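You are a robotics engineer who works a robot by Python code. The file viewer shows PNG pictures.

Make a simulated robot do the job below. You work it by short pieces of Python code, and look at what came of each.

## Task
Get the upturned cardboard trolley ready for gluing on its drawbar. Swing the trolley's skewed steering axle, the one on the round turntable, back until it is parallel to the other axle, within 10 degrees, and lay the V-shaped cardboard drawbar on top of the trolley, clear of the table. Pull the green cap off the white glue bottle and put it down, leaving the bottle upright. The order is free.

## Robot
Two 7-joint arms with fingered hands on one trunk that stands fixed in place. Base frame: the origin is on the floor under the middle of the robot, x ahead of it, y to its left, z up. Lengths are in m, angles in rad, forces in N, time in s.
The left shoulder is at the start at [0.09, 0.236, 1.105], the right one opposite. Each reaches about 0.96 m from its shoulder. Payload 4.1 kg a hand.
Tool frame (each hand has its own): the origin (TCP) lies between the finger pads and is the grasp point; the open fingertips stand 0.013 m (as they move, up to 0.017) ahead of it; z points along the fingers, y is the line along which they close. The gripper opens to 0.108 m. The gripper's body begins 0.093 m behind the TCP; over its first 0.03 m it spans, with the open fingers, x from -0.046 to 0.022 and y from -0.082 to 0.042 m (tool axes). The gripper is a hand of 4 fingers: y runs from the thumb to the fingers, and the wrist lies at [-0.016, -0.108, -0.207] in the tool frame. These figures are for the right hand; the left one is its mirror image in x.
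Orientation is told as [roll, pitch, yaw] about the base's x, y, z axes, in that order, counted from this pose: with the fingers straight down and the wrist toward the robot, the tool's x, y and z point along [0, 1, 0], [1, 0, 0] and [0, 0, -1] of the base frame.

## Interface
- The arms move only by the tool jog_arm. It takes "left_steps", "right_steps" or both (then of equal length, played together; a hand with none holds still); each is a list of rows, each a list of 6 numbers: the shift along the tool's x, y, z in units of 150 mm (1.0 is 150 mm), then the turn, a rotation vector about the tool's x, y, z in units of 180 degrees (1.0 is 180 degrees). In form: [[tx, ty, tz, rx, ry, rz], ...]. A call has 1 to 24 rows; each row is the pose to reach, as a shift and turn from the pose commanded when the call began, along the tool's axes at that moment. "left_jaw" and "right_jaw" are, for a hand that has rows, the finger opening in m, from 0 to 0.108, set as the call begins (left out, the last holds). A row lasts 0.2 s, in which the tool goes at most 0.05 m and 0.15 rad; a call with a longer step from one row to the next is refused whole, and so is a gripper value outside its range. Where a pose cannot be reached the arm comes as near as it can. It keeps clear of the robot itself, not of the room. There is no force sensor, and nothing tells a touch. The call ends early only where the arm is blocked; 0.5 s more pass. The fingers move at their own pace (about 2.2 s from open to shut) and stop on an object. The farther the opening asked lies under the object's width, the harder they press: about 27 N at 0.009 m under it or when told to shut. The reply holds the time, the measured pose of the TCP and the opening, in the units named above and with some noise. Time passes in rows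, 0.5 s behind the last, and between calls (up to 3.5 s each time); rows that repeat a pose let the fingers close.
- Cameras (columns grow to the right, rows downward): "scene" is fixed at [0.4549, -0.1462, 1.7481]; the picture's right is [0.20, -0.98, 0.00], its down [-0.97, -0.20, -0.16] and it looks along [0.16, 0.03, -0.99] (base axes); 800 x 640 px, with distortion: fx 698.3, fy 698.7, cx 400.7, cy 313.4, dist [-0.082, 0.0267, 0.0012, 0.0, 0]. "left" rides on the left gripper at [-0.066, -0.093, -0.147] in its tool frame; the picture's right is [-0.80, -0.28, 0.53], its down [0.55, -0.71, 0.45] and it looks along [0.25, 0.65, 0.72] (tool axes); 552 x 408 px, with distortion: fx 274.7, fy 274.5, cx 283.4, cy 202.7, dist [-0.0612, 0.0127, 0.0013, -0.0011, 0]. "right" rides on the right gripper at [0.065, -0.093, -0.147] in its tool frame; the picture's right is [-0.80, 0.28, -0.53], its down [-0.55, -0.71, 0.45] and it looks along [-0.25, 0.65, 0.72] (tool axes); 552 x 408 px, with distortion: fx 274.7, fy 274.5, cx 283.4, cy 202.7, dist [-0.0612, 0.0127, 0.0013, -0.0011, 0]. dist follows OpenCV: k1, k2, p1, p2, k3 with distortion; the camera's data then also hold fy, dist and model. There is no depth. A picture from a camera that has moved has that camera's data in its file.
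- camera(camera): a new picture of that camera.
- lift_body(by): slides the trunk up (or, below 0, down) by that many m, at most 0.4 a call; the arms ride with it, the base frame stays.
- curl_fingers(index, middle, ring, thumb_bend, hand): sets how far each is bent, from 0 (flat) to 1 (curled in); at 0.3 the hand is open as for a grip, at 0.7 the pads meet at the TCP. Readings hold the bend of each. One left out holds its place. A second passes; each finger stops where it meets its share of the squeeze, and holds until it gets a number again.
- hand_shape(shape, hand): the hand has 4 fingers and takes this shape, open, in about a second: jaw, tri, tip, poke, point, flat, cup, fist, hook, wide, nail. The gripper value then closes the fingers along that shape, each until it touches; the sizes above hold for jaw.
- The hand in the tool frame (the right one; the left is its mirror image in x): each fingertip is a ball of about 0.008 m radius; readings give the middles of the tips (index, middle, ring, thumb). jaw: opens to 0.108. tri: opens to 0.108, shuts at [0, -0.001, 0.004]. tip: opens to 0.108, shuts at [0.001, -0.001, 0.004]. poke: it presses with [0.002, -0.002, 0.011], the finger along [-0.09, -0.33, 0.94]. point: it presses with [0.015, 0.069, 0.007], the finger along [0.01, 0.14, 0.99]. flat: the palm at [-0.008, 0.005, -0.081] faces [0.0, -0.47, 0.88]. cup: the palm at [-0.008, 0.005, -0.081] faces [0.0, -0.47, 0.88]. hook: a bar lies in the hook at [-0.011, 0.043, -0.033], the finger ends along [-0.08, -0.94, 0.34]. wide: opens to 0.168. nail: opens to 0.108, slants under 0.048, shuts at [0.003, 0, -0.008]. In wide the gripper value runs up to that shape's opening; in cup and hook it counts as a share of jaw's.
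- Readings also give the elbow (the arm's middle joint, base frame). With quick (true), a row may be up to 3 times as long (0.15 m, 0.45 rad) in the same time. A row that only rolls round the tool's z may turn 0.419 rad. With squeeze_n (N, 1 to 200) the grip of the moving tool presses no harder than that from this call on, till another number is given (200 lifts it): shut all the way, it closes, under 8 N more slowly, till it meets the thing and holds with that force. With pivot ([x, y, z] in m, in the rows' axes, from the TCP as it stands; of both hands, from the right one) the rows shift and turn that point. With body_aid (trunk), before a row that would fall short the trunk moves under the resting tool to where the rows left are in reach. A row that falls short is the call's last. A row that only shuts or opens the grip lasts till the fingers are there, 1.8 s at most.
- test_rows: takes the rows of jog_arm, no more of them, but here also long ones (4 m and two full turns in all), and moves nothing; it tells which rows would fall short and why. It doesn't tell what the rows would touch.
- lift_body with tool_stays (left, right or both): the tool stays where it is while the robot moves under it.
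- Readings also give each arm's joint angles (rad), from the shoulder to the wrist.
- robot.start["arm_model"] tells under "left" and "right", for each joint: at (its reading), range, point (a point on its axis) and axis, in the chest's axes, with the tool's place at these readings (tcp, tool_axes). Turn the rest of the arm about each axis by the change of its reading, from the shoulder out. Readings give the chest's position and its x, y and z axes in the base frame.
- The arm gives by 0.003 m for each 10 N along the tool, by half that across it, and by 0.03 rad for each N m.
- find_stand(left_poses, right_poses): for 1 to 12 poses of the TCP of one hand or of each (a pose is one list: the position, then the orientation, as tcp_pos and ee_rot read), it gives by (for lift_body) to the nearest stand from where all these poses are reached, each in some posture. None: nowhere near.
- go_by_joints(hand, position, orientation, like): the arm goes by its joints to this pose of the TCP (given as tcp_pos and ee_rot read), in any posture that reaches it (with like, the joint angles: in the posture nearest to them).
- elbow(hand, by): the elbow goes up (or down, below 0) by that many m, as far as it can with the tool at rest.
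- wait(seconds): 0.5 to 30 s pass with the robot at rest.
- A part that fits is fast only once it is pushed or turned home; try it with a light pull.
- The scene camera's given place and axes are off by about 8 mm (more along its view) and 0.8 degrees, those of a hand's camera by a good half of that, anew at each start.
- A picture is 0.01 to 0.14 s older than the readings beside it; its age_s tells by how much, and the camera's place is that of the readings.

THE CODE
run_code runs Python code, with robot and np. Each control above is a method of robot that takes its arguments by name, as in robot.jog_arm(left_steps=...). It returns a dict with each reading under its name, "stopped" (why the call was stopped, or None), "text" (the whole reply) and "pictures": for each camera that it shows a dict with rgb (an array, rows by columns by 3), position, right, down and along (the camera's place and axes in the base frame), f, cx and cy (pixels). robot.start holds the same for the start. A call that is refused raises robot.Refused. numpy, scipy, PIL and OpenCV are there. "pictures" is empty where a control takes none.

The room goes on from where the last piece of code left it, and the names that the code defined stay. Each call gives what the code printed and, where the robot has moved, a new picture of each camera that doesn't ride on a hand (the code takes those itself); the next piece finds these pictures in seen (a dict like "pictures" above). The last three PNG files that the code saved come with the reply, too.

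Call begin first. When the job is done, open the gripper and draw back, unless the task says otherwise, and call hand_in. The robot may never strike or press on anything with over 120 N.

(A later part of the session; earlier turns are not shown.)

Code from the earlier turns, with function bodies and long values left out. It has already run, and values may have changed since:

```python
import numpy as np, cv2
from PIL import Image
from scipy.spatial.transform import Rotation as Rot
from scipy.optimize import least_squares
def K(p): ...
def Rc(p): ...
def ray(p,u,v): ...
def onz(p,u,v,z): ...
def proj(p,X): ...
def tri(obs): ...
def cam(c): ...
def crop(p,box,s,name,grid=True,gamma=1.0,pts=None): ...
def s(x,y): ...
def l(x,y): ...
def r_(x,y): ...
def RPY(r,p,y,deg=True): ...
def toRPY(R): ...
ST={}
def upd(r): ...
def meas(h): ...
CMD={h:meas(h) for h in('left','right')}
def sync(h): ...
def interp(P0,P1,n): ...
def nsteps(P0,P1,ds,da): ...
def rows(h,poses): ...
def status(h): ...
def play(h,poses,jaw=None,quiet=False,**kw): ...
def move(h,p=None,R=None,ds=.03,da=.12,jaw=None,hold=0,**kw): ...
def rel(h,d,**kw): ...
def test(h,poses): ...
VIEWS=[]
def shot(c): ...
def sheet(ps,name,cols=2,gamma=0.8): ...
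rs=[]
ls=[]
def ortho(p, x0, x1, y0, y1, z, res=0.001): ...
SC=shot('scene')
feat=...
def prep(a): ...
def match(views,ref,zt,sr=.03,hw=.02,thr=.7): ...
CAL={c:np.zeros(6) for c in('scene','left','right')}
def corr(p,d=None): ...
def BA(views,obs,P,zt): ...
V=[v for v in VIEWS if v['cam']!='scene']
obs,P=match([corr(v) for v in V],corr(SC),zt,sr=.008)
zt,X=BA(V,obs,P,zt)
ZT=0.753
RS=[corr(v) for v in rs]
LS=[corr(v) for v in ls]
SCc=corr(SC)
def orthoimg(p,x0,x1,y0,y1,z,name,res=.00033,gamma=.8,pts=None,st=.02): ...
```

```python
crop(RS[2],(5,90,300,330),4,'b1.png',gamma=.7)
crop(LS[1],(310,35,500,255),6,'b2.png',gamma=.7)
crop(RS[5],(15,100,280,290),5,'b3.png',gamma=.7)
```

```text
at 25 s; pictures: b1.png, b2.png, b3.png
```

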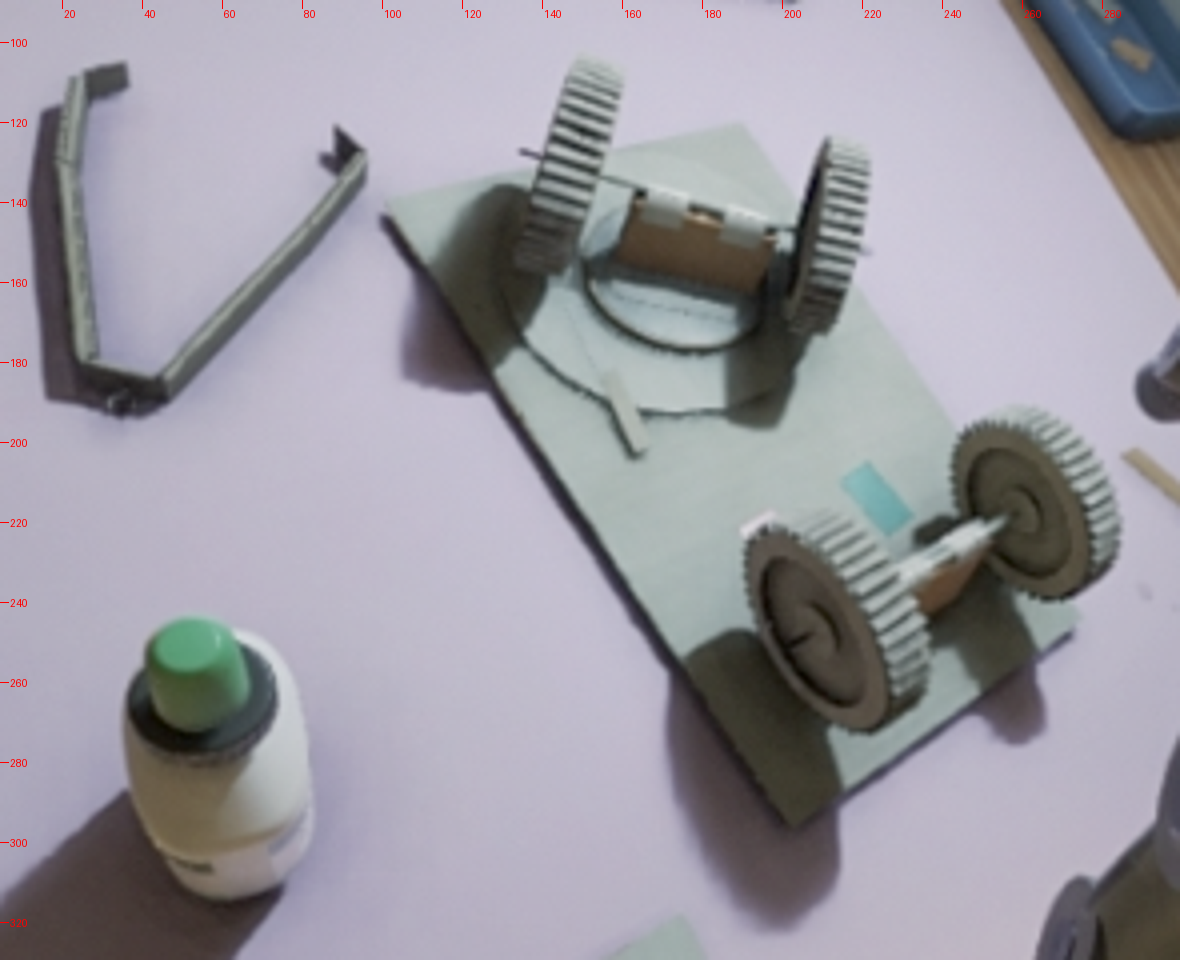

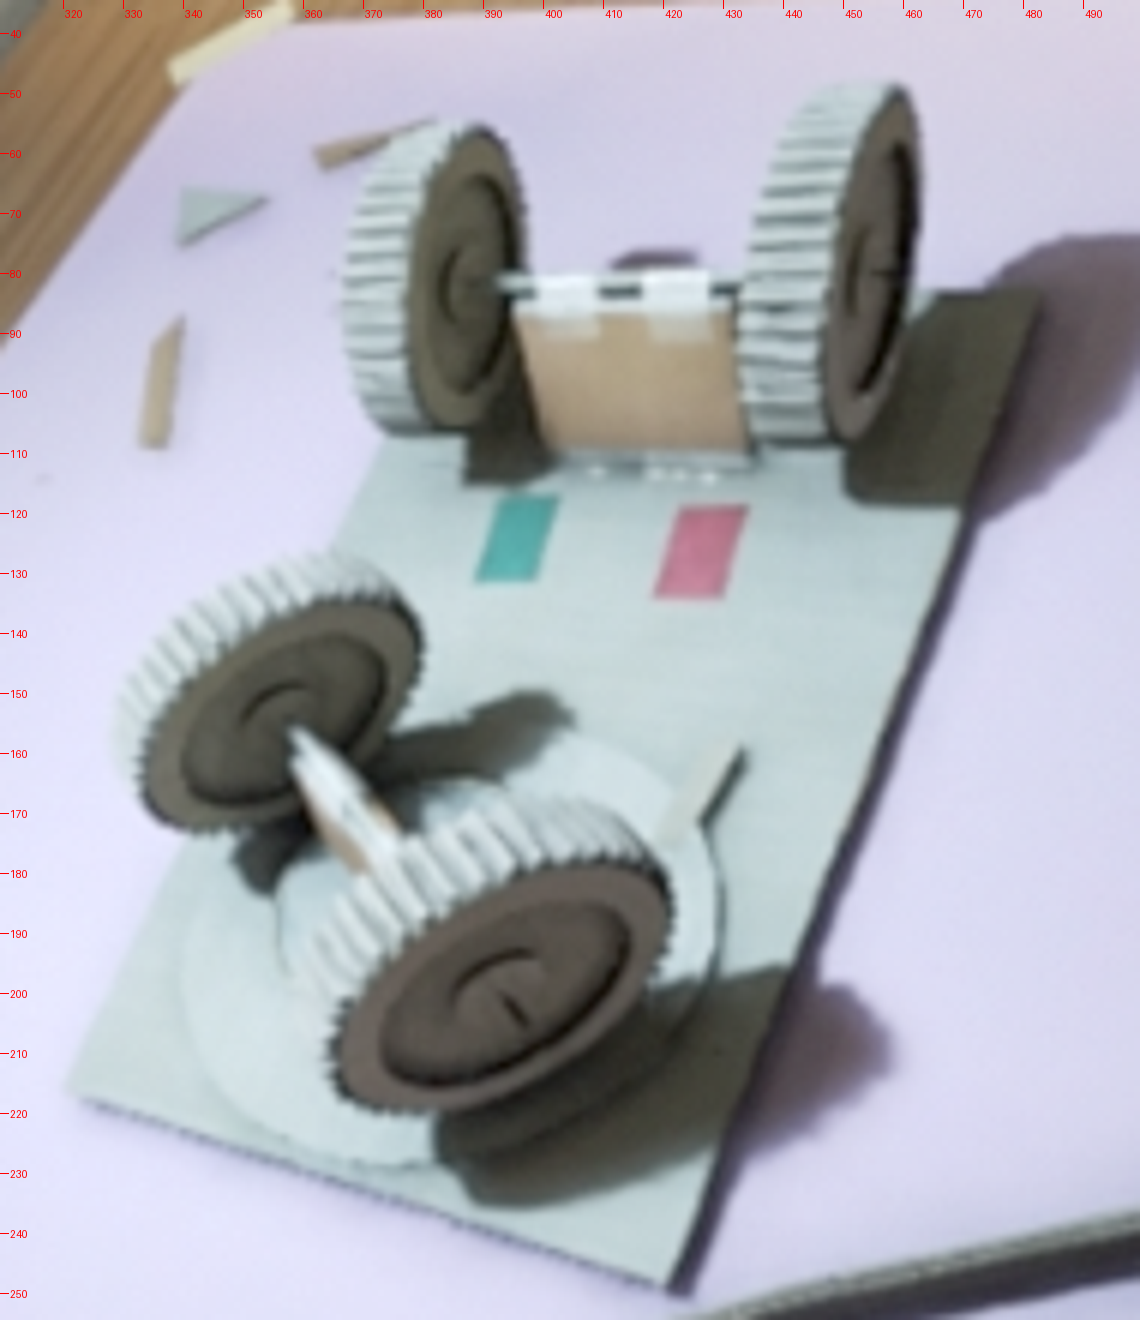

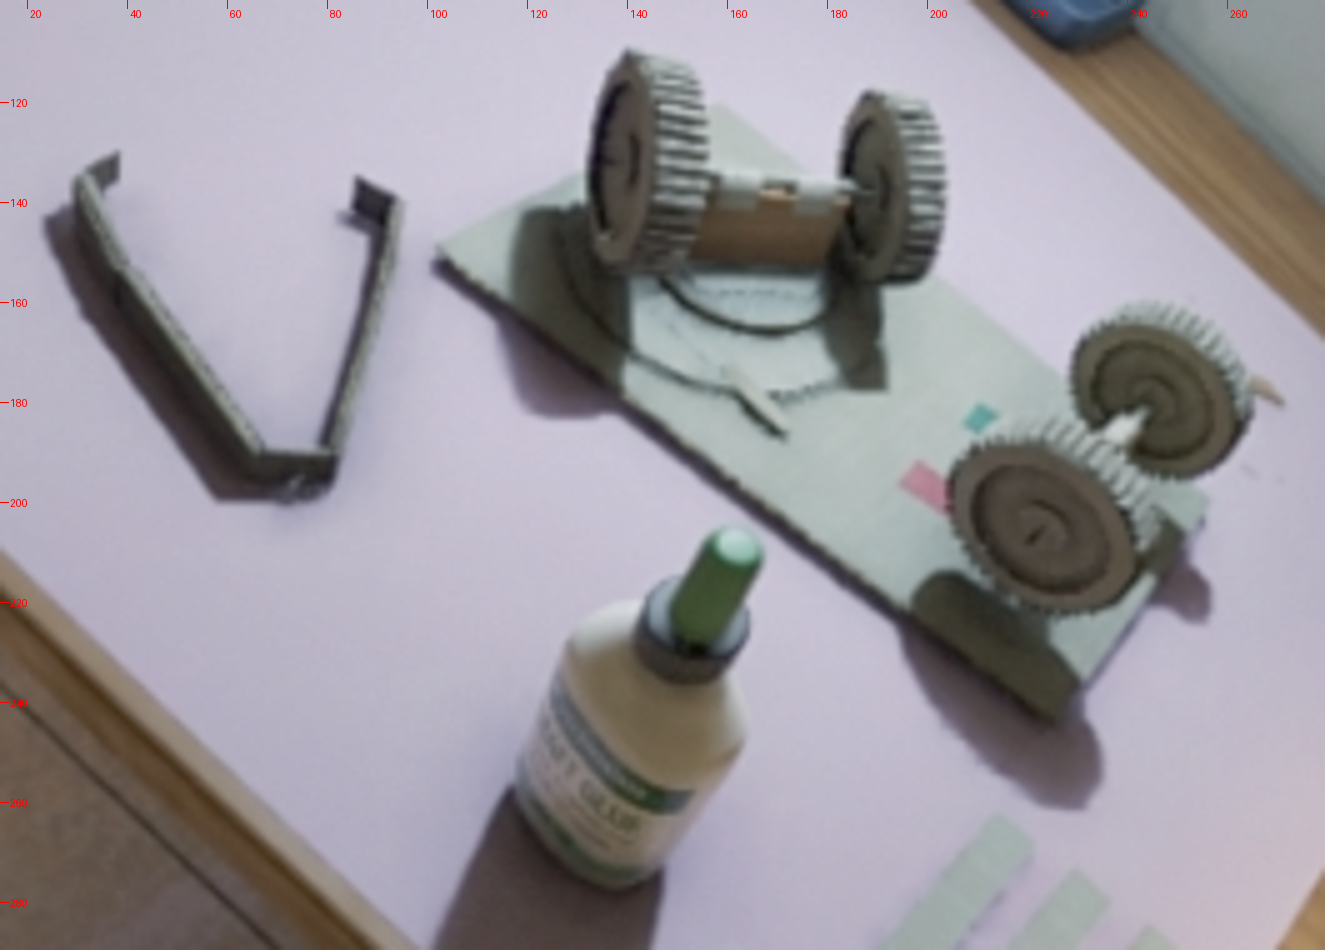

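```python
def C(p,box,sc): return lambda x,y:(p,box[0]+x/sc-.5,box[1]+y/sc-.5)
a=C(RS[2],(5,90),4); b=C(LS[1],(310,35),6); c=C(RS[5],(15,100),5); d=C(LS[2],(450,35),7); e=C(LS[1],(395,215),7)
def so(u,v,x1=.93,y1=.04,z=ZT+.005,res=.00033,p=None):
    p=p or SCc
    return (p,*proj(p,[x1-v*res,y1-u*res,z])[0])
for n,o in {
'front near tip':[a(521,151),b(528,1026),so(352,535)],
'front far tip':[a(872,252),so(553,177)],
'front mid gap':[a(707,211),c(780,186),so(458,356)],
'rear near tip':[a(787,647),b(903,272),c(1026,544),so(975,500)],
'rear mid gap':[b(620,288),so(948,297)],
'plate top far':[a(775,238),c(846,202)],
'cap top':[a(188,645),c(737,548),d(430,158),so(910,905)],
'db tip L':[a(88,366),c(260,455),e(968,232),so(440,972)],
'db tip R':[a(166,382),c(333,455),e(868,130),so(470,925)],
'db end L':[a(76,78),c(78,180),e(468,790),so(113,905)],
'db end R':[a(362,154),c(398,200),e(155,300),so(243,685)],
'db kink':[a(68,163),e(668,612),so(218,938)],
'db tab L':[a(126,64),c(119,152),e(362,752),so(99,865)],
'db tab R':[a(336,127),c(356,177),e(133,398),so(198,700)],
'ring':[a(120,403),e(963,155),so(485,963)],
'stick end':[a(637,452),b(738,748),so(667,538)],
}.items(): print(n,*tri(o))
```

```text
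front near tip [ 0.7366 -0.0792  0.8124] [0.0004 0.0006 0.0008]
front far tip [ 0.8473 -0.1424  0.8141] [0.0004 0.0004]
front mid gap [ 0.7919 -0.112   0.8108] [0.0006 0.0009 0.0015]
rear near tip [ 0.7473 -0.274   0.8113] [0.0018 0.0025 0.0016 0.0008]
rear mid gap [ 0.8114 -0.2659  0.8109] [0.0001 0.0001]
plate top far [ 0.8148 -0.1252  0.8065] [0.0004 0.0004]
cap top [ 0.6054 -0.2444  0.8948] [0.0005 0.0005 0.0004 0.0012]
db tip L [ 0.6073 -0.1055  0.7661] [0.0005 0.0008 0.0003 0.0007]
db tip R [ 0.6232 -0.1152  0.7656] [0.0007 0.0016 0.0008 0.0003]
db end L [0.6289 0.0024 0.766 ] [0.0004 0.001  0.0005 0.0013]
db end R [ 0.7002 -0.0412  0.7703] [0.0003 0.0011 0.0003 0.0007]
db kink [ 0.6186 -0.0337  0.769 ] [0.0004 0.0005 0.0005]
db tab L [0.6426 0.0061 0.7684] [0.0004 0.0008 0.0003 0.0004]
db tab R [ 0.6965 -0.0256  0.7671] [0.0004 0.0008 0.0005 0.0009]
ring [ 0.6116 -0.119   0.7627] [0.0007 0.0008 0.0012]
stick end [ 0.7488 -0.1787  0.7631] [0.0013 0.0011 0.0023]
at 25 s; pictures: none, as the robot has not moved
```

```python
def dirv(a): a=np.radians(a); return np.array([np.cos(a),np.sin(a),0])
def circ(c,ax,r,n=40):
    ax=np.array(ax,float);ax/=np.linalg.norm(ax); u=np.cross(ax,[0,0,1.]) if abs(ax[2])<.9 else np.array([1.,0,0]); u/=np.linalg.norm(u); v=np.cross(ax,u)
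    t=np.linspace(0,2*np.pi,n,endpoint=False); return np.array(c)+r*(np.outer(np.cos(t),u)+np.outer(np.sin(t),v))
def axle(c,a,r=.0375,i=.038,o=.056):
    d=dirv(a); return np.vstack([circ(np.array(c)+d*s,d,r) for s in(-o,-i,i,o)])
PIV=np.array([.7915,-.1112,.812]); REAR=np.array([.8114,-.2655,.811])
M=np.vstack([axle(PIV,-29.7),axle(REAR,8.3)])
crop(RS[2],(90,90,300,310),5,'b1.png',gamma=.7,pts=M)
crop(LS[1],(310,35,500,255),5,'b2.png',gamma=.7,pts=M)
crop(SCc,(370,135,585,275),6,'b3.png',gamma=.7,pts=M)
```

```text
at 25 s; pictures: b1.png, b2.png, b3.png
```

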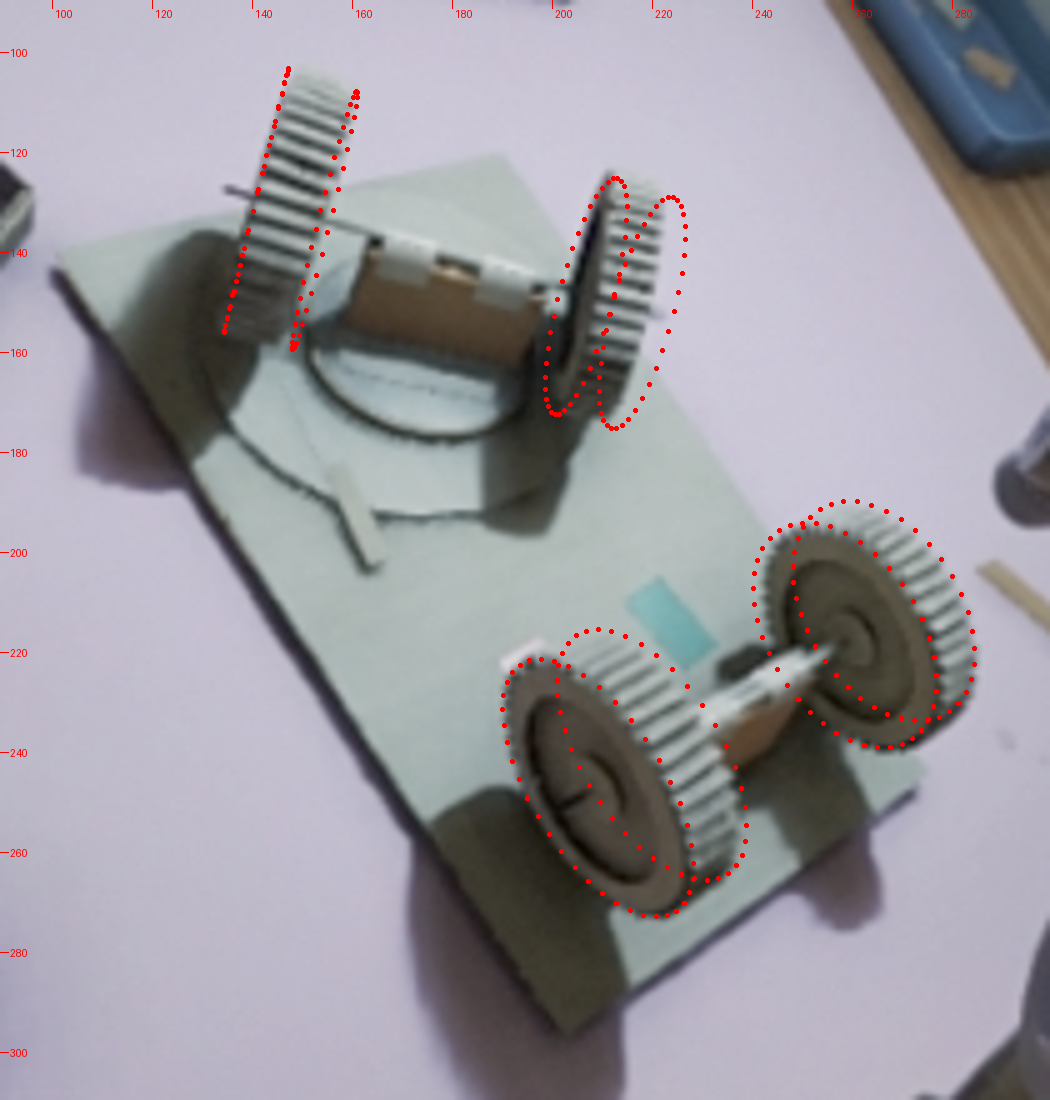

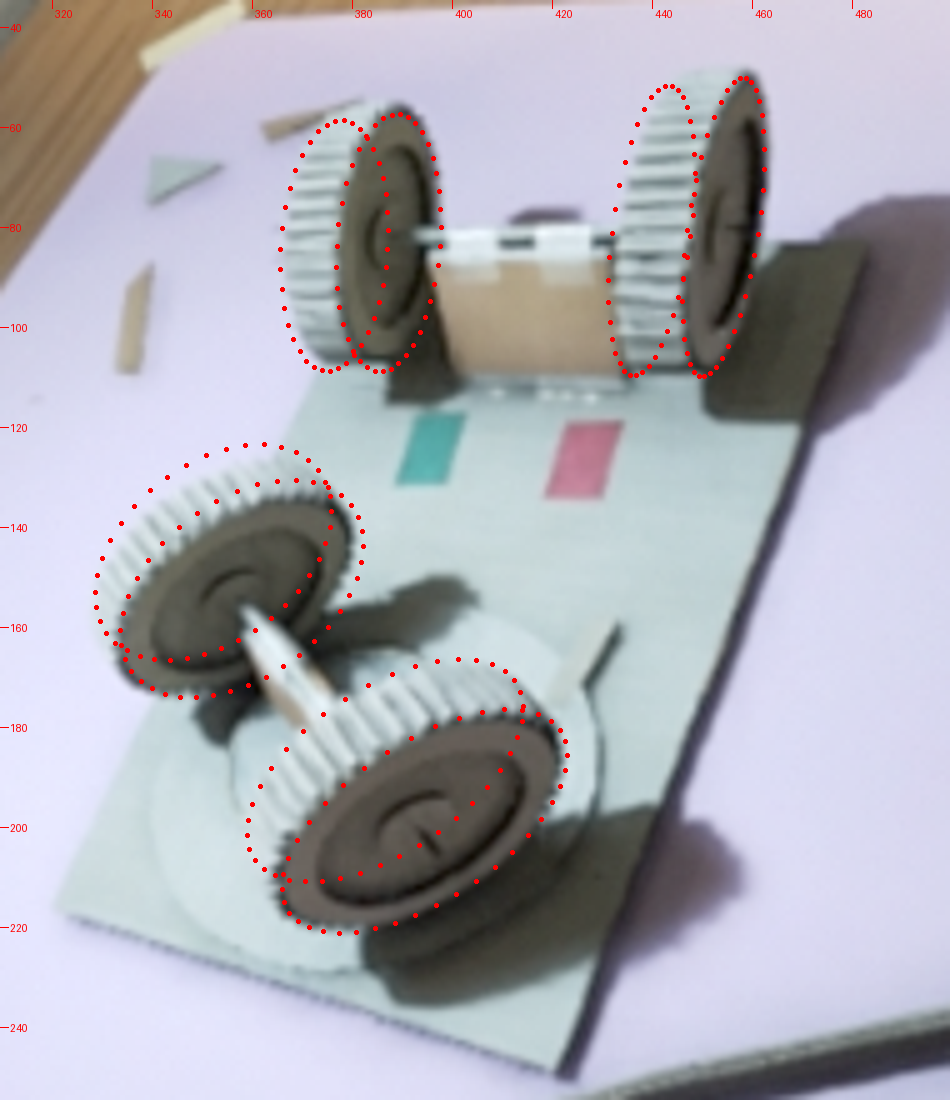

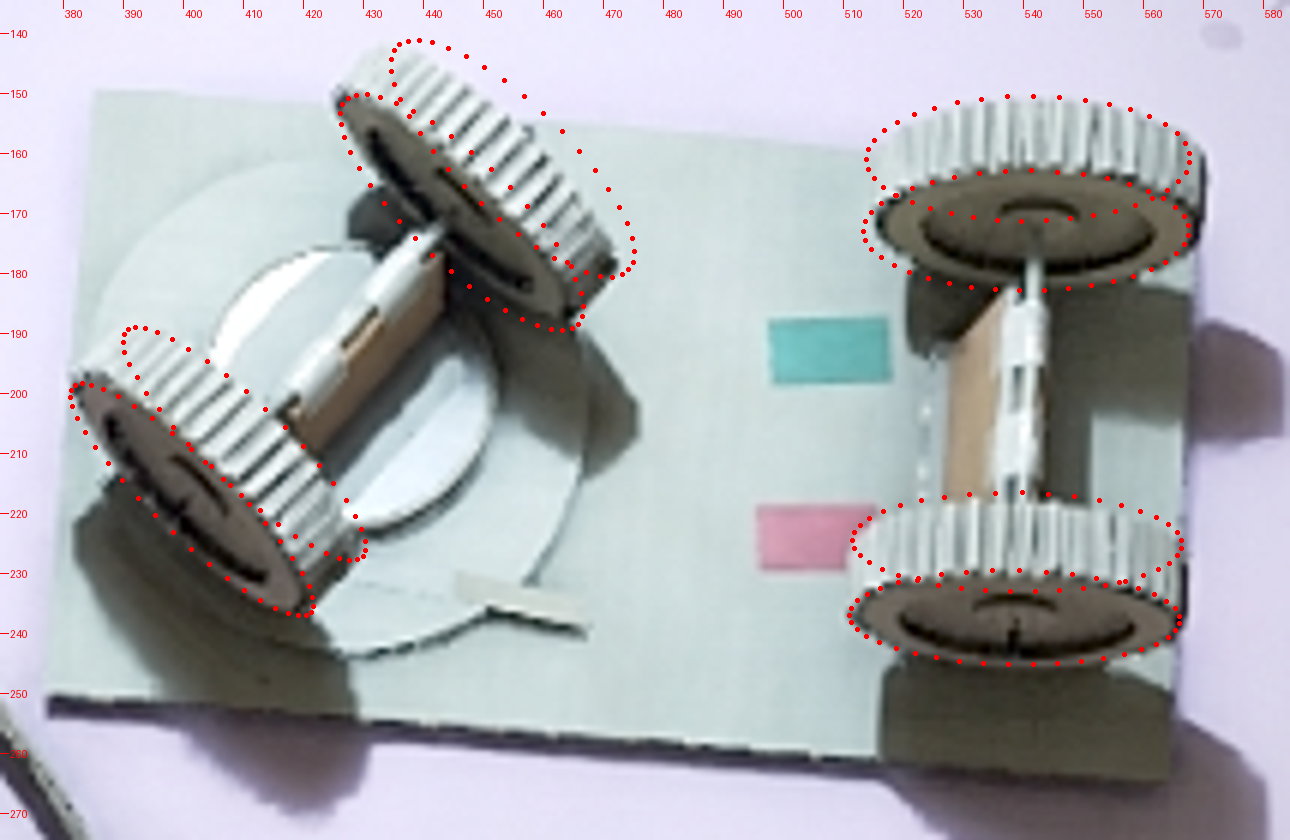

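```python
PIV=np.array([.7912,-.1112,.812])
def wheelpose(a,z): 
    p=PIV-0.048*dirv(a); p[2]=z; return p,RPY(0,0,a)
sync('left');sync('right')
upd(robot.hand_shape(shape='tri',hand='left'))
print(test('left',[wheelpose(-29.7,.9),wheelpose(-29.7,.835),wheelpose(-10,.835),wheelpose(9,.835)]))
move('left',*wheelpose(-29.7,.93),jaw=.045)
move('left',*wheelpose(-29.7,.885))
print(ST['left_fingertips'],ST['left_bend'])
move('right',[0.66,-0.38,1.0],RPY(0,-10,30))
robot.wait(seconds=.5)
pl=corr(shot('left')); pr=corr(shot('right'))
def tips(h):
    p,R=meas(h); return p+np.array(ST[h+'_fingertips'])@R.T
crop(pl,(150,50,552,408),3,'b1.png',gamma=.7,pts=np.vstack([tips('left'),axle(PIV,-29.7)]))
crop(pr,(0,0,330,300),4,'b2.png',gamma=.7,pts=tips('left'))
```

```text
every row is in reach
left fingertips at the last pose, as now bent (base frame): [[0.806, -0.119, 0.829], [0.804, -0.099, 0.829], [0.732, -0.094, 0.888], [0.683, -0.122, 0.831]]
left pos [ 0.7495 -0.0882  0.9274] rpy [  0.    0.3 -29.5] err [-0.  -0.8 -2.6] aerr [0.2 0.3 0.2] w 0.0442 q [1.415, 0.417, -1.136, 1.424, 0.991, -1.199, 0.803] elb [0.4703, 0.263, 1.0838]
left pos [ 0.7492 -0.0883  0.8826] rpy [  0.2   0.  -29.6] err [-0.3 -0.9 -2.4] aerr [ 0.1 -0.1  0.1] w 0.0442 q [1.351, 0.398, -1.164, 1.415, 0.922, -1.148, 0.815] elb [0.4678, 0.2632, 1.0522]
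[[-0.0088, 0.0295, 0.0029], [0.0098, 0.0293, 0.0052], [0.0269, -0.0077, -0.0606], [0.0034, -0.0305, 0.0037]] [0.53, 0.54, 0.95, 0.54]
right pos [ 0.66   -0.381   0.9998] rpy [  0.1 -10.   30.4] err [ 0.  -1.  -0.2] aerr [0.1 0.  0.4] w 0.1077 q [0.684, 1.293, -0.311, 1.934, 1.412, -1.136, 0.161] elb [0.2423, -0.5798, 1.0564]
at 31 s; pictures: scene, b1.png, b2.png
```

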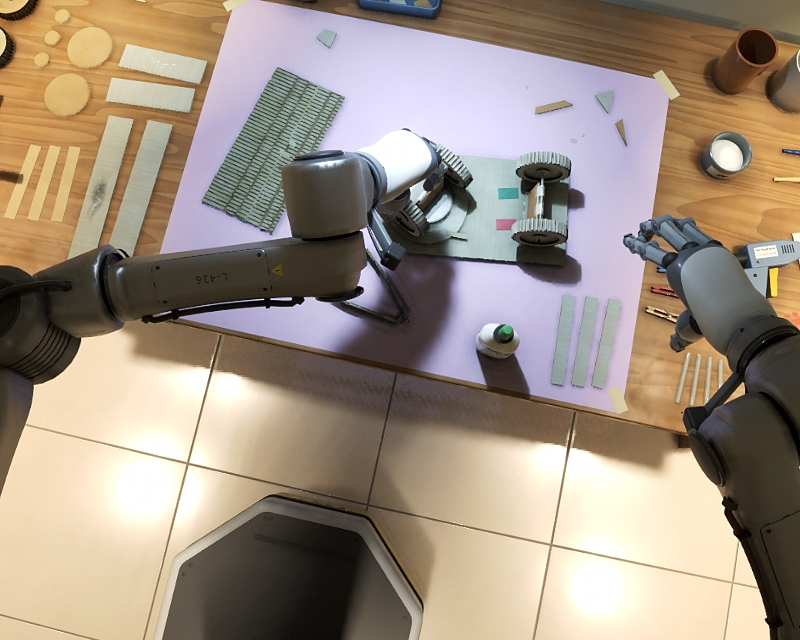

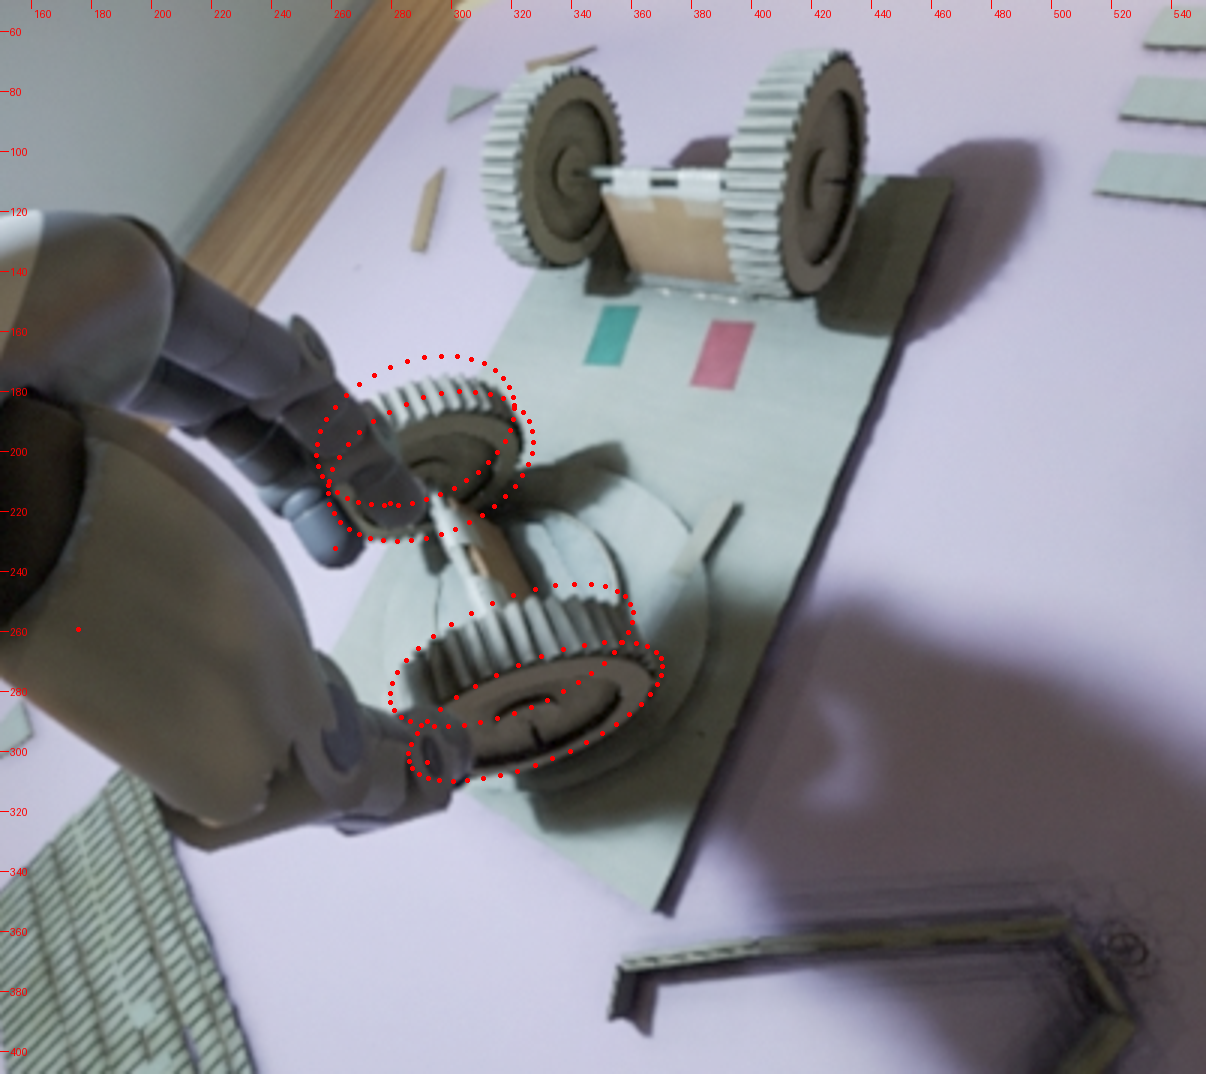

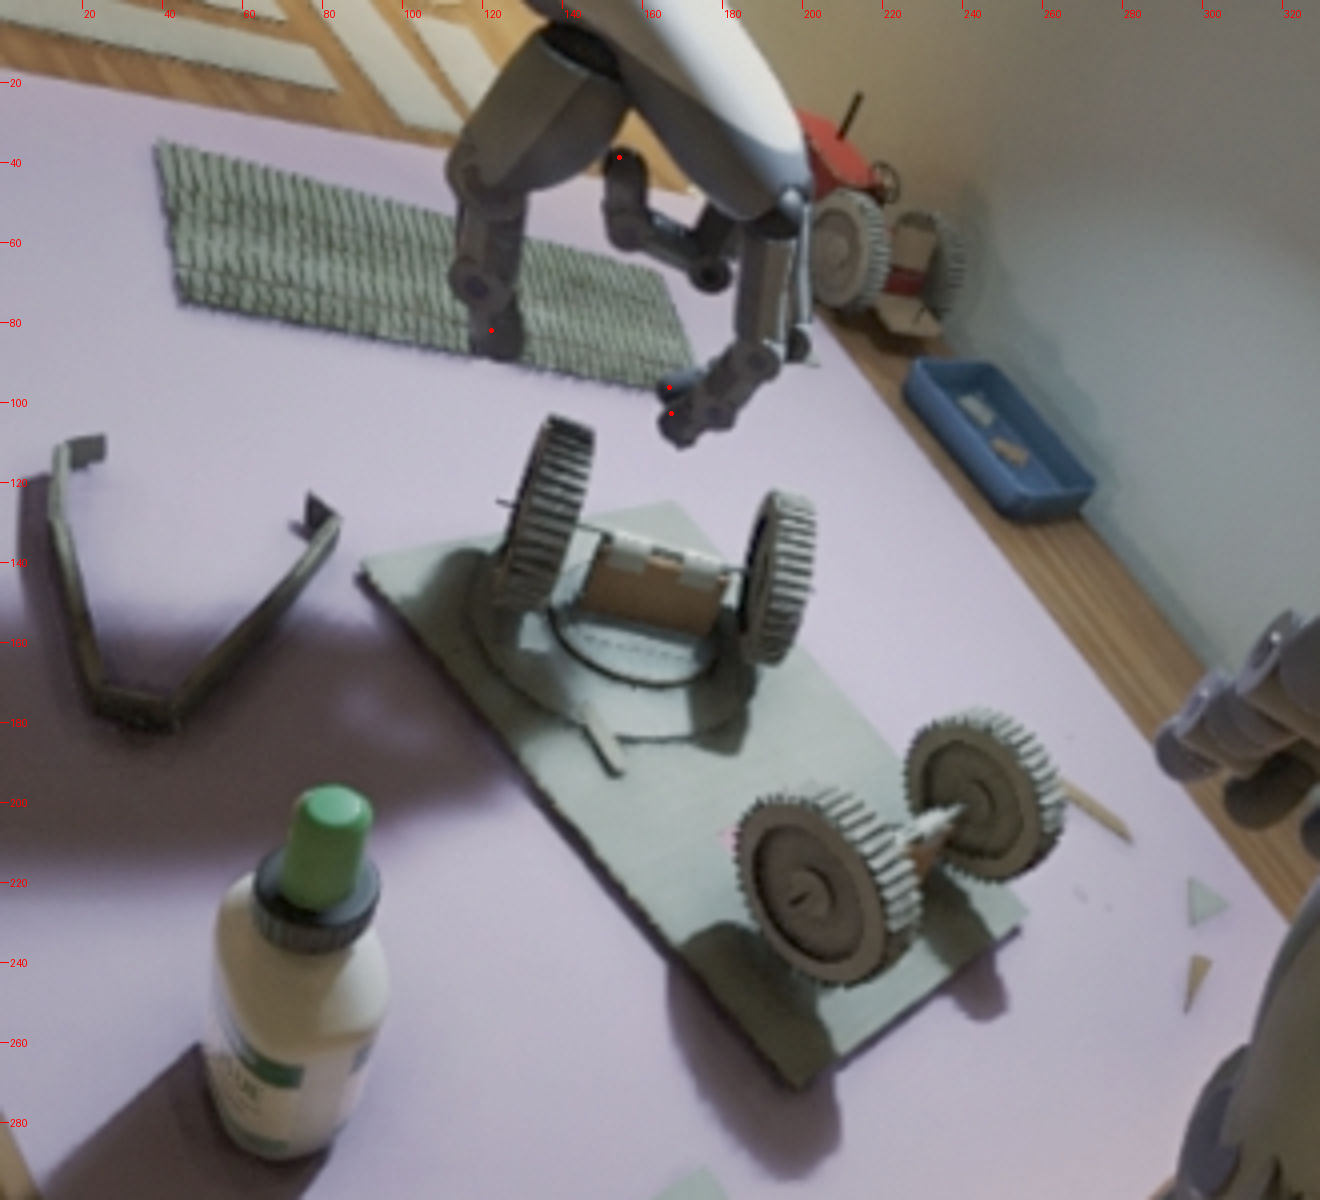

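```python
def avgmeas(h,n=4):
    ps=[];Rs=[]
    for i in range(n):
        upd(robot.wait(seconds=.5)); p,R=meas(h); ps.append(p);Rs.append(R)
    print(np.array(ps).std(0))
    return np.mean(ps,0),Rot.from_matrix(Rs).mean().as_matrix()
CMD['left']=avgmeas('left')
move('left',*wheelpose(-29.7,.836),ds=.012)
pr=corr(shot('right')); crop(pr,(60,20,300,300),4,'b1.png',gamma=.7,pts=tips('left'))
play('left',[CMD['left']]*6,jaw=0.0,squeeze_n=8)
print(ST['left_fingertips'],ST['left_bend'])
pr=corr(shot('right')); crop(pr,(60,20,300,300),4,'b2.png',gamma=.7,pts=tips('left'))
```

```text
[0. 0. 0.]
left pos [ 0.7495 -0.0867  0.8357] rpy [  0.2   0.  -29.6] err [-0.   0.7 -0.3] aerr [ 0.1 -0.1  0.1] w 0.0442 q [1.285, 0.374, -1.192, 1.386, 0.857, -1.094, 0.82] elb [0.4643, 0.2622, 1.0259]
left pos [ 0.7495 -0.0869  0.8355] rpy [  0.2   0.  -29.6] err [-0.   0.5 -0.5] aerr [ 0.1 -0.1  0.1] w 0.0151 q [1.285, 0.372, -1.192, 1.386, 0.857, -1.094, 0.82] elb [0.4643, 0.2622, 1.0259]
[[-0.009, 0.0133, 0.004], [0.0104, 0.0132, 0.0034], [0.0275, -0.0061, -0.0685], [-0.0003, -0.0182, 0.0028]] [0.66, 0.66, 1.0, 0.63]
at 37 s; pictures: scene, b1.png, b2.png
```

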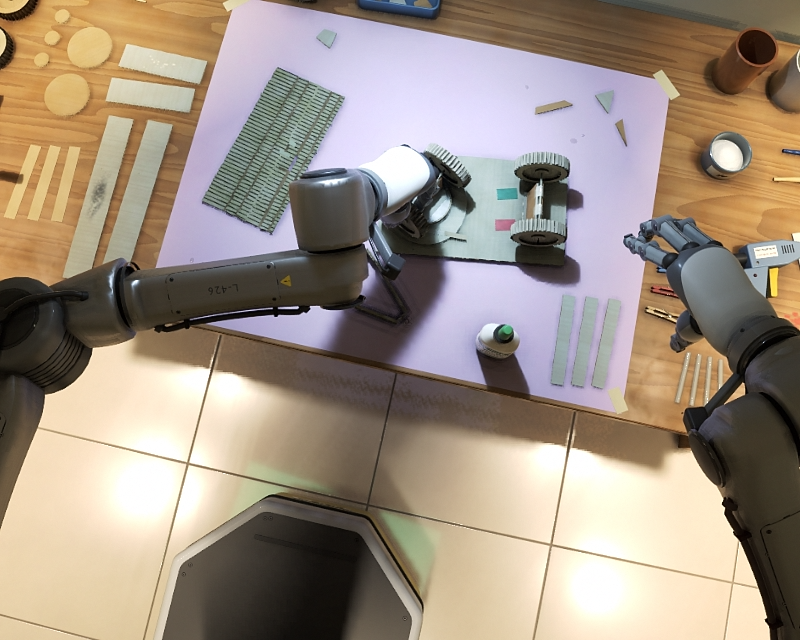

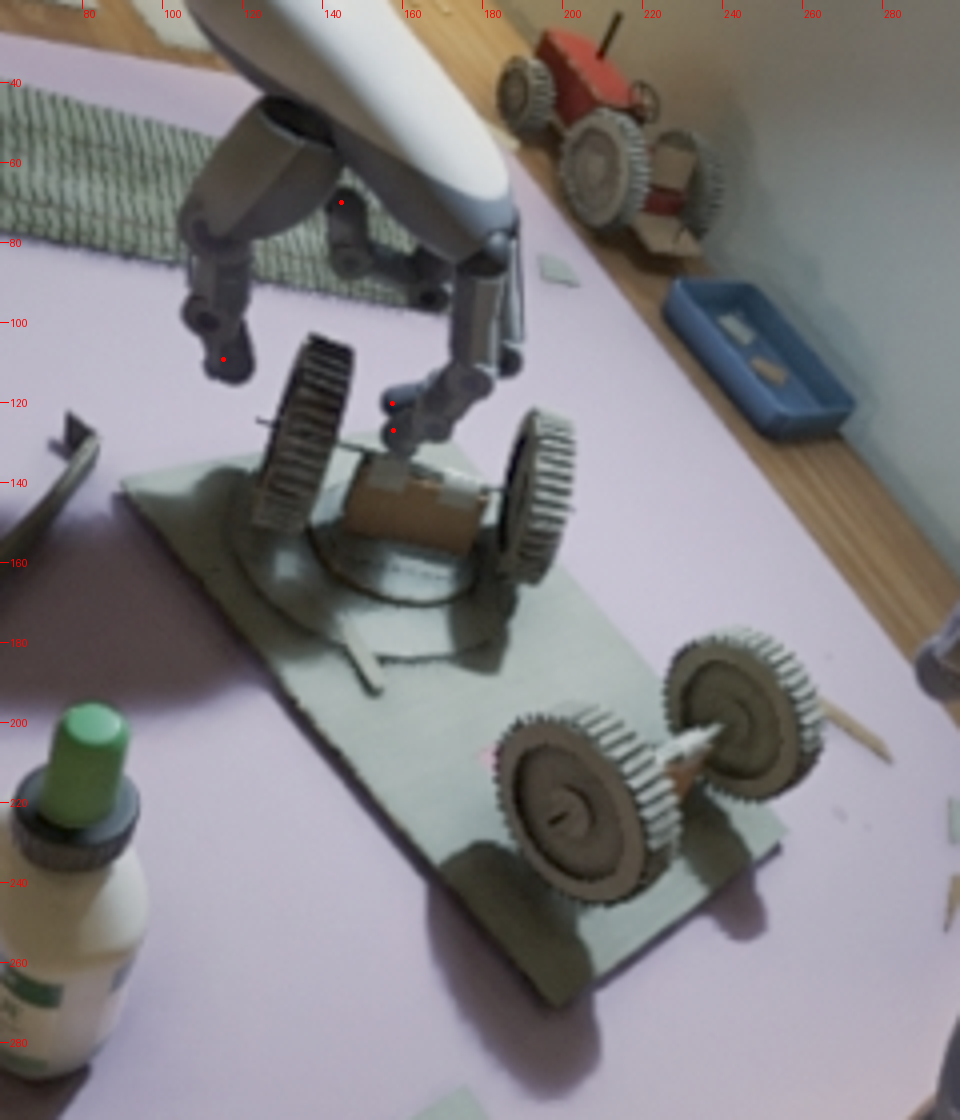

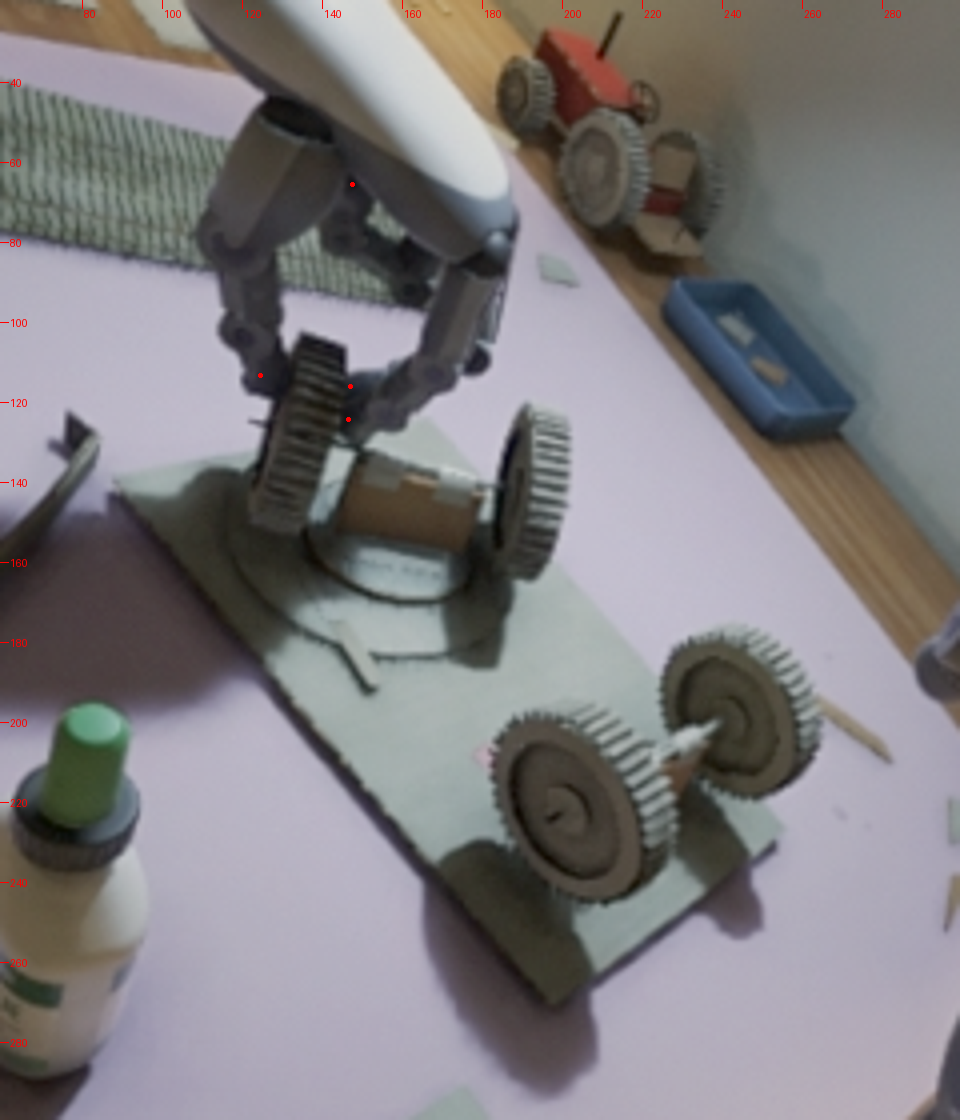

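```python
def arc(h,c,deg,step=2):
    p0,R0_=CMD[h]; n=max(1,int(np.ceil(abs(deg)/step))); out=[]
    for t in np.arange(1,n+1)/n:
        Q=Rot.from_euler('z',deg*t,degrees=True).as_matrix(); out.append((c+Q@(p0-c),Q@R0_))
    return out
pc=CMD['left'][0]+CMD['left'][1]@np.array([0,.0455,0]); print(pc)
play('left',arc('left',pc,8))
print(ST['left_fingertips'])
pr=corr(shot('right')); crop(pr,(60,20,300,300),4,'b2.png',gamma=.7,pts=tips('left'))
sc=corr(shot('scene'))
BOARD=np.array([[.7036,-.058,.758],[.858,-.034,.758],[.896,-.301,.758],[.742,-.325,.758]])
im=orthoimg(sc,.66,.93,-.36,.0,ZT+.005,'o.png',pts=BOARD)
```

```text
[ 0.789 -0.11   0.836]
left pos [ 0.7473 -0.0937  0.8362] rpy [  0.1   0.2 -21.8] err [ 0.5 -0.6  0.2] aerr [ 0.1  0.1 -0.1] w 0.015 q [1.299, 0.347, -1.211, 1.386, 0.792, -1.168, 0.99] elb [0.4652, 0.2507, 1.0273]
[[-0.009, 0.0133, 0.004], [0.0104, 0.0132, 0.0034], [0.0271, -0.0041, -0.0706], [-0.0003, -0.0182, 0.0028]]
at 38 s; pictures: scene, b2.png, o.png
```

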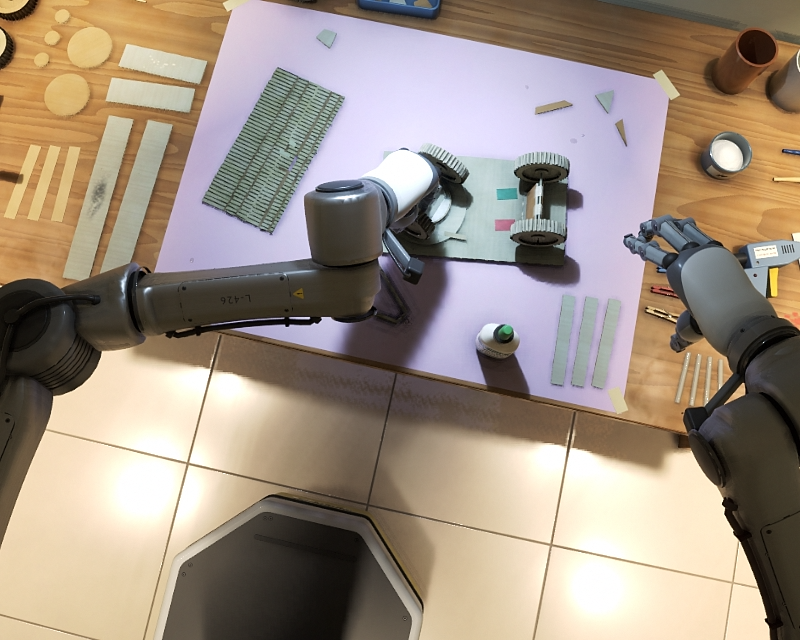

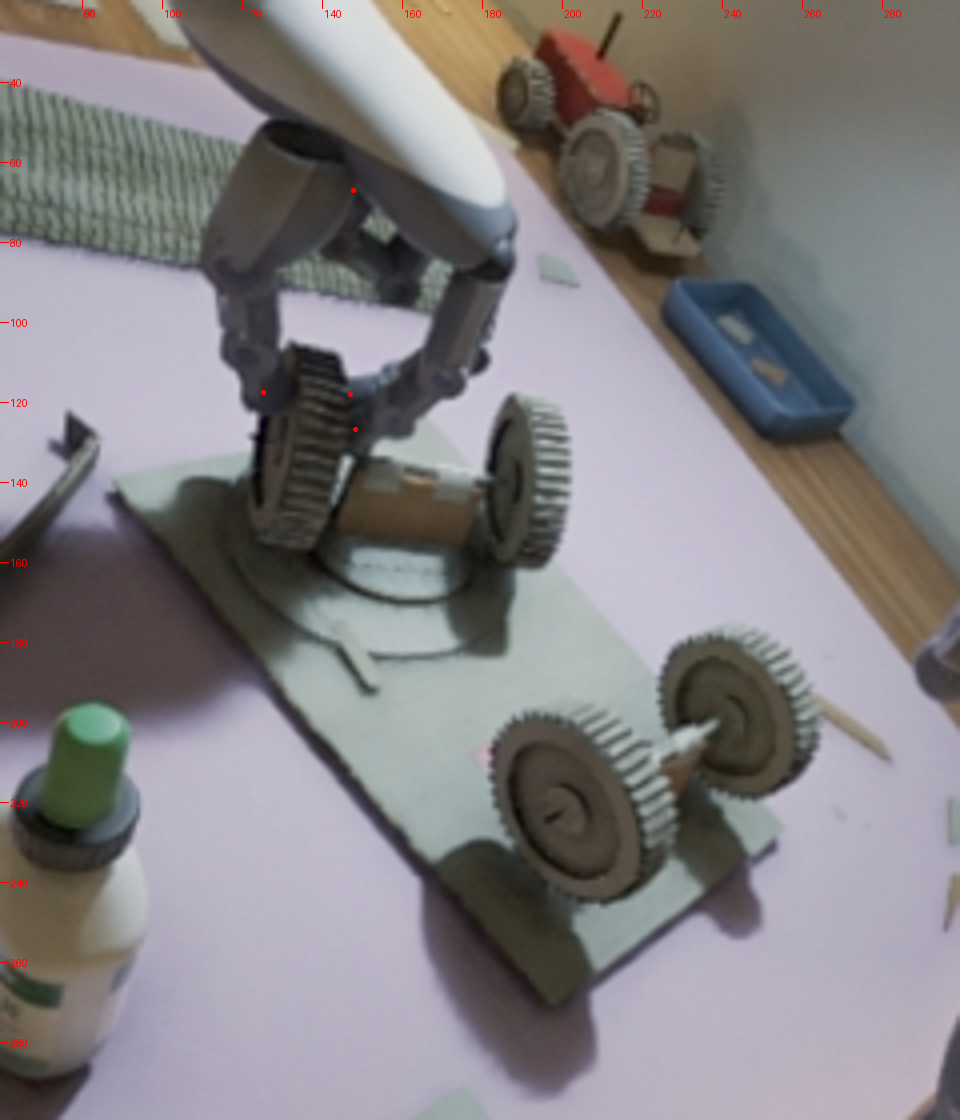

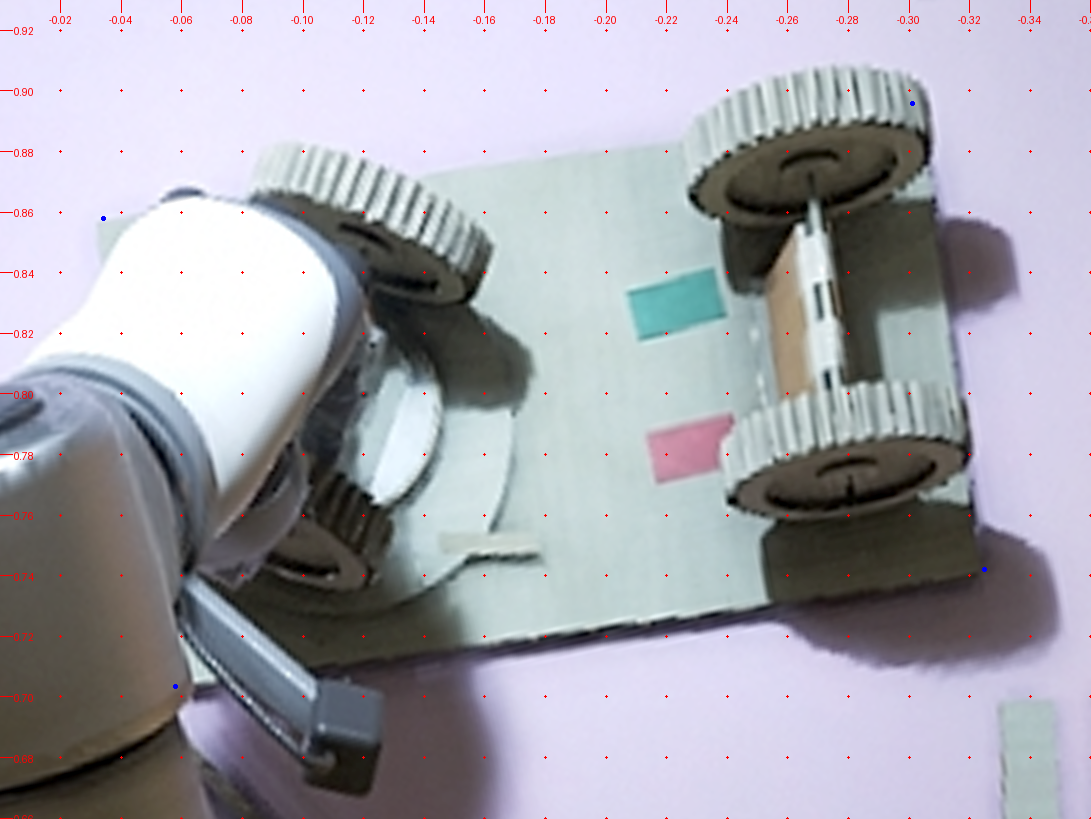

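```python
play('left',arc('left',pc,30.3))
print(ST['left_fingertips'])
pr=corr(shot('right')); crop(pr,(60,20,300,300),4,'b2.png',gamma=.7,pts=axle([.789,-.110,.812],8.6))
sc=corr(shot('scene'))
im=orthoimg(sc,.66,.93,-.36,.0,ZT+.005,'o.png',pts=BOARD)
```

```text
left pos [ 0.7454 -0.1167  0.8363] rpy [-0.2  0.2  8.6] err [1.4 0.1 0.3] aerr [-0.2  0.2 -0. ] w 0.0143 q [1.326, 0.161, -1.197, 1.227, 0.641, -1.48, 1.463] elb [0.4597, 0.1804, 1.0154]
[[-0.0084, 0.0125, 0.0056], [0.009, 0.0127, 0.0039], [0.0271, -0.0041, -0.0706], [-0.0003, -0.0182, 0.0028]]
at 42 s; pictures: scene, b2.png, o.png
```

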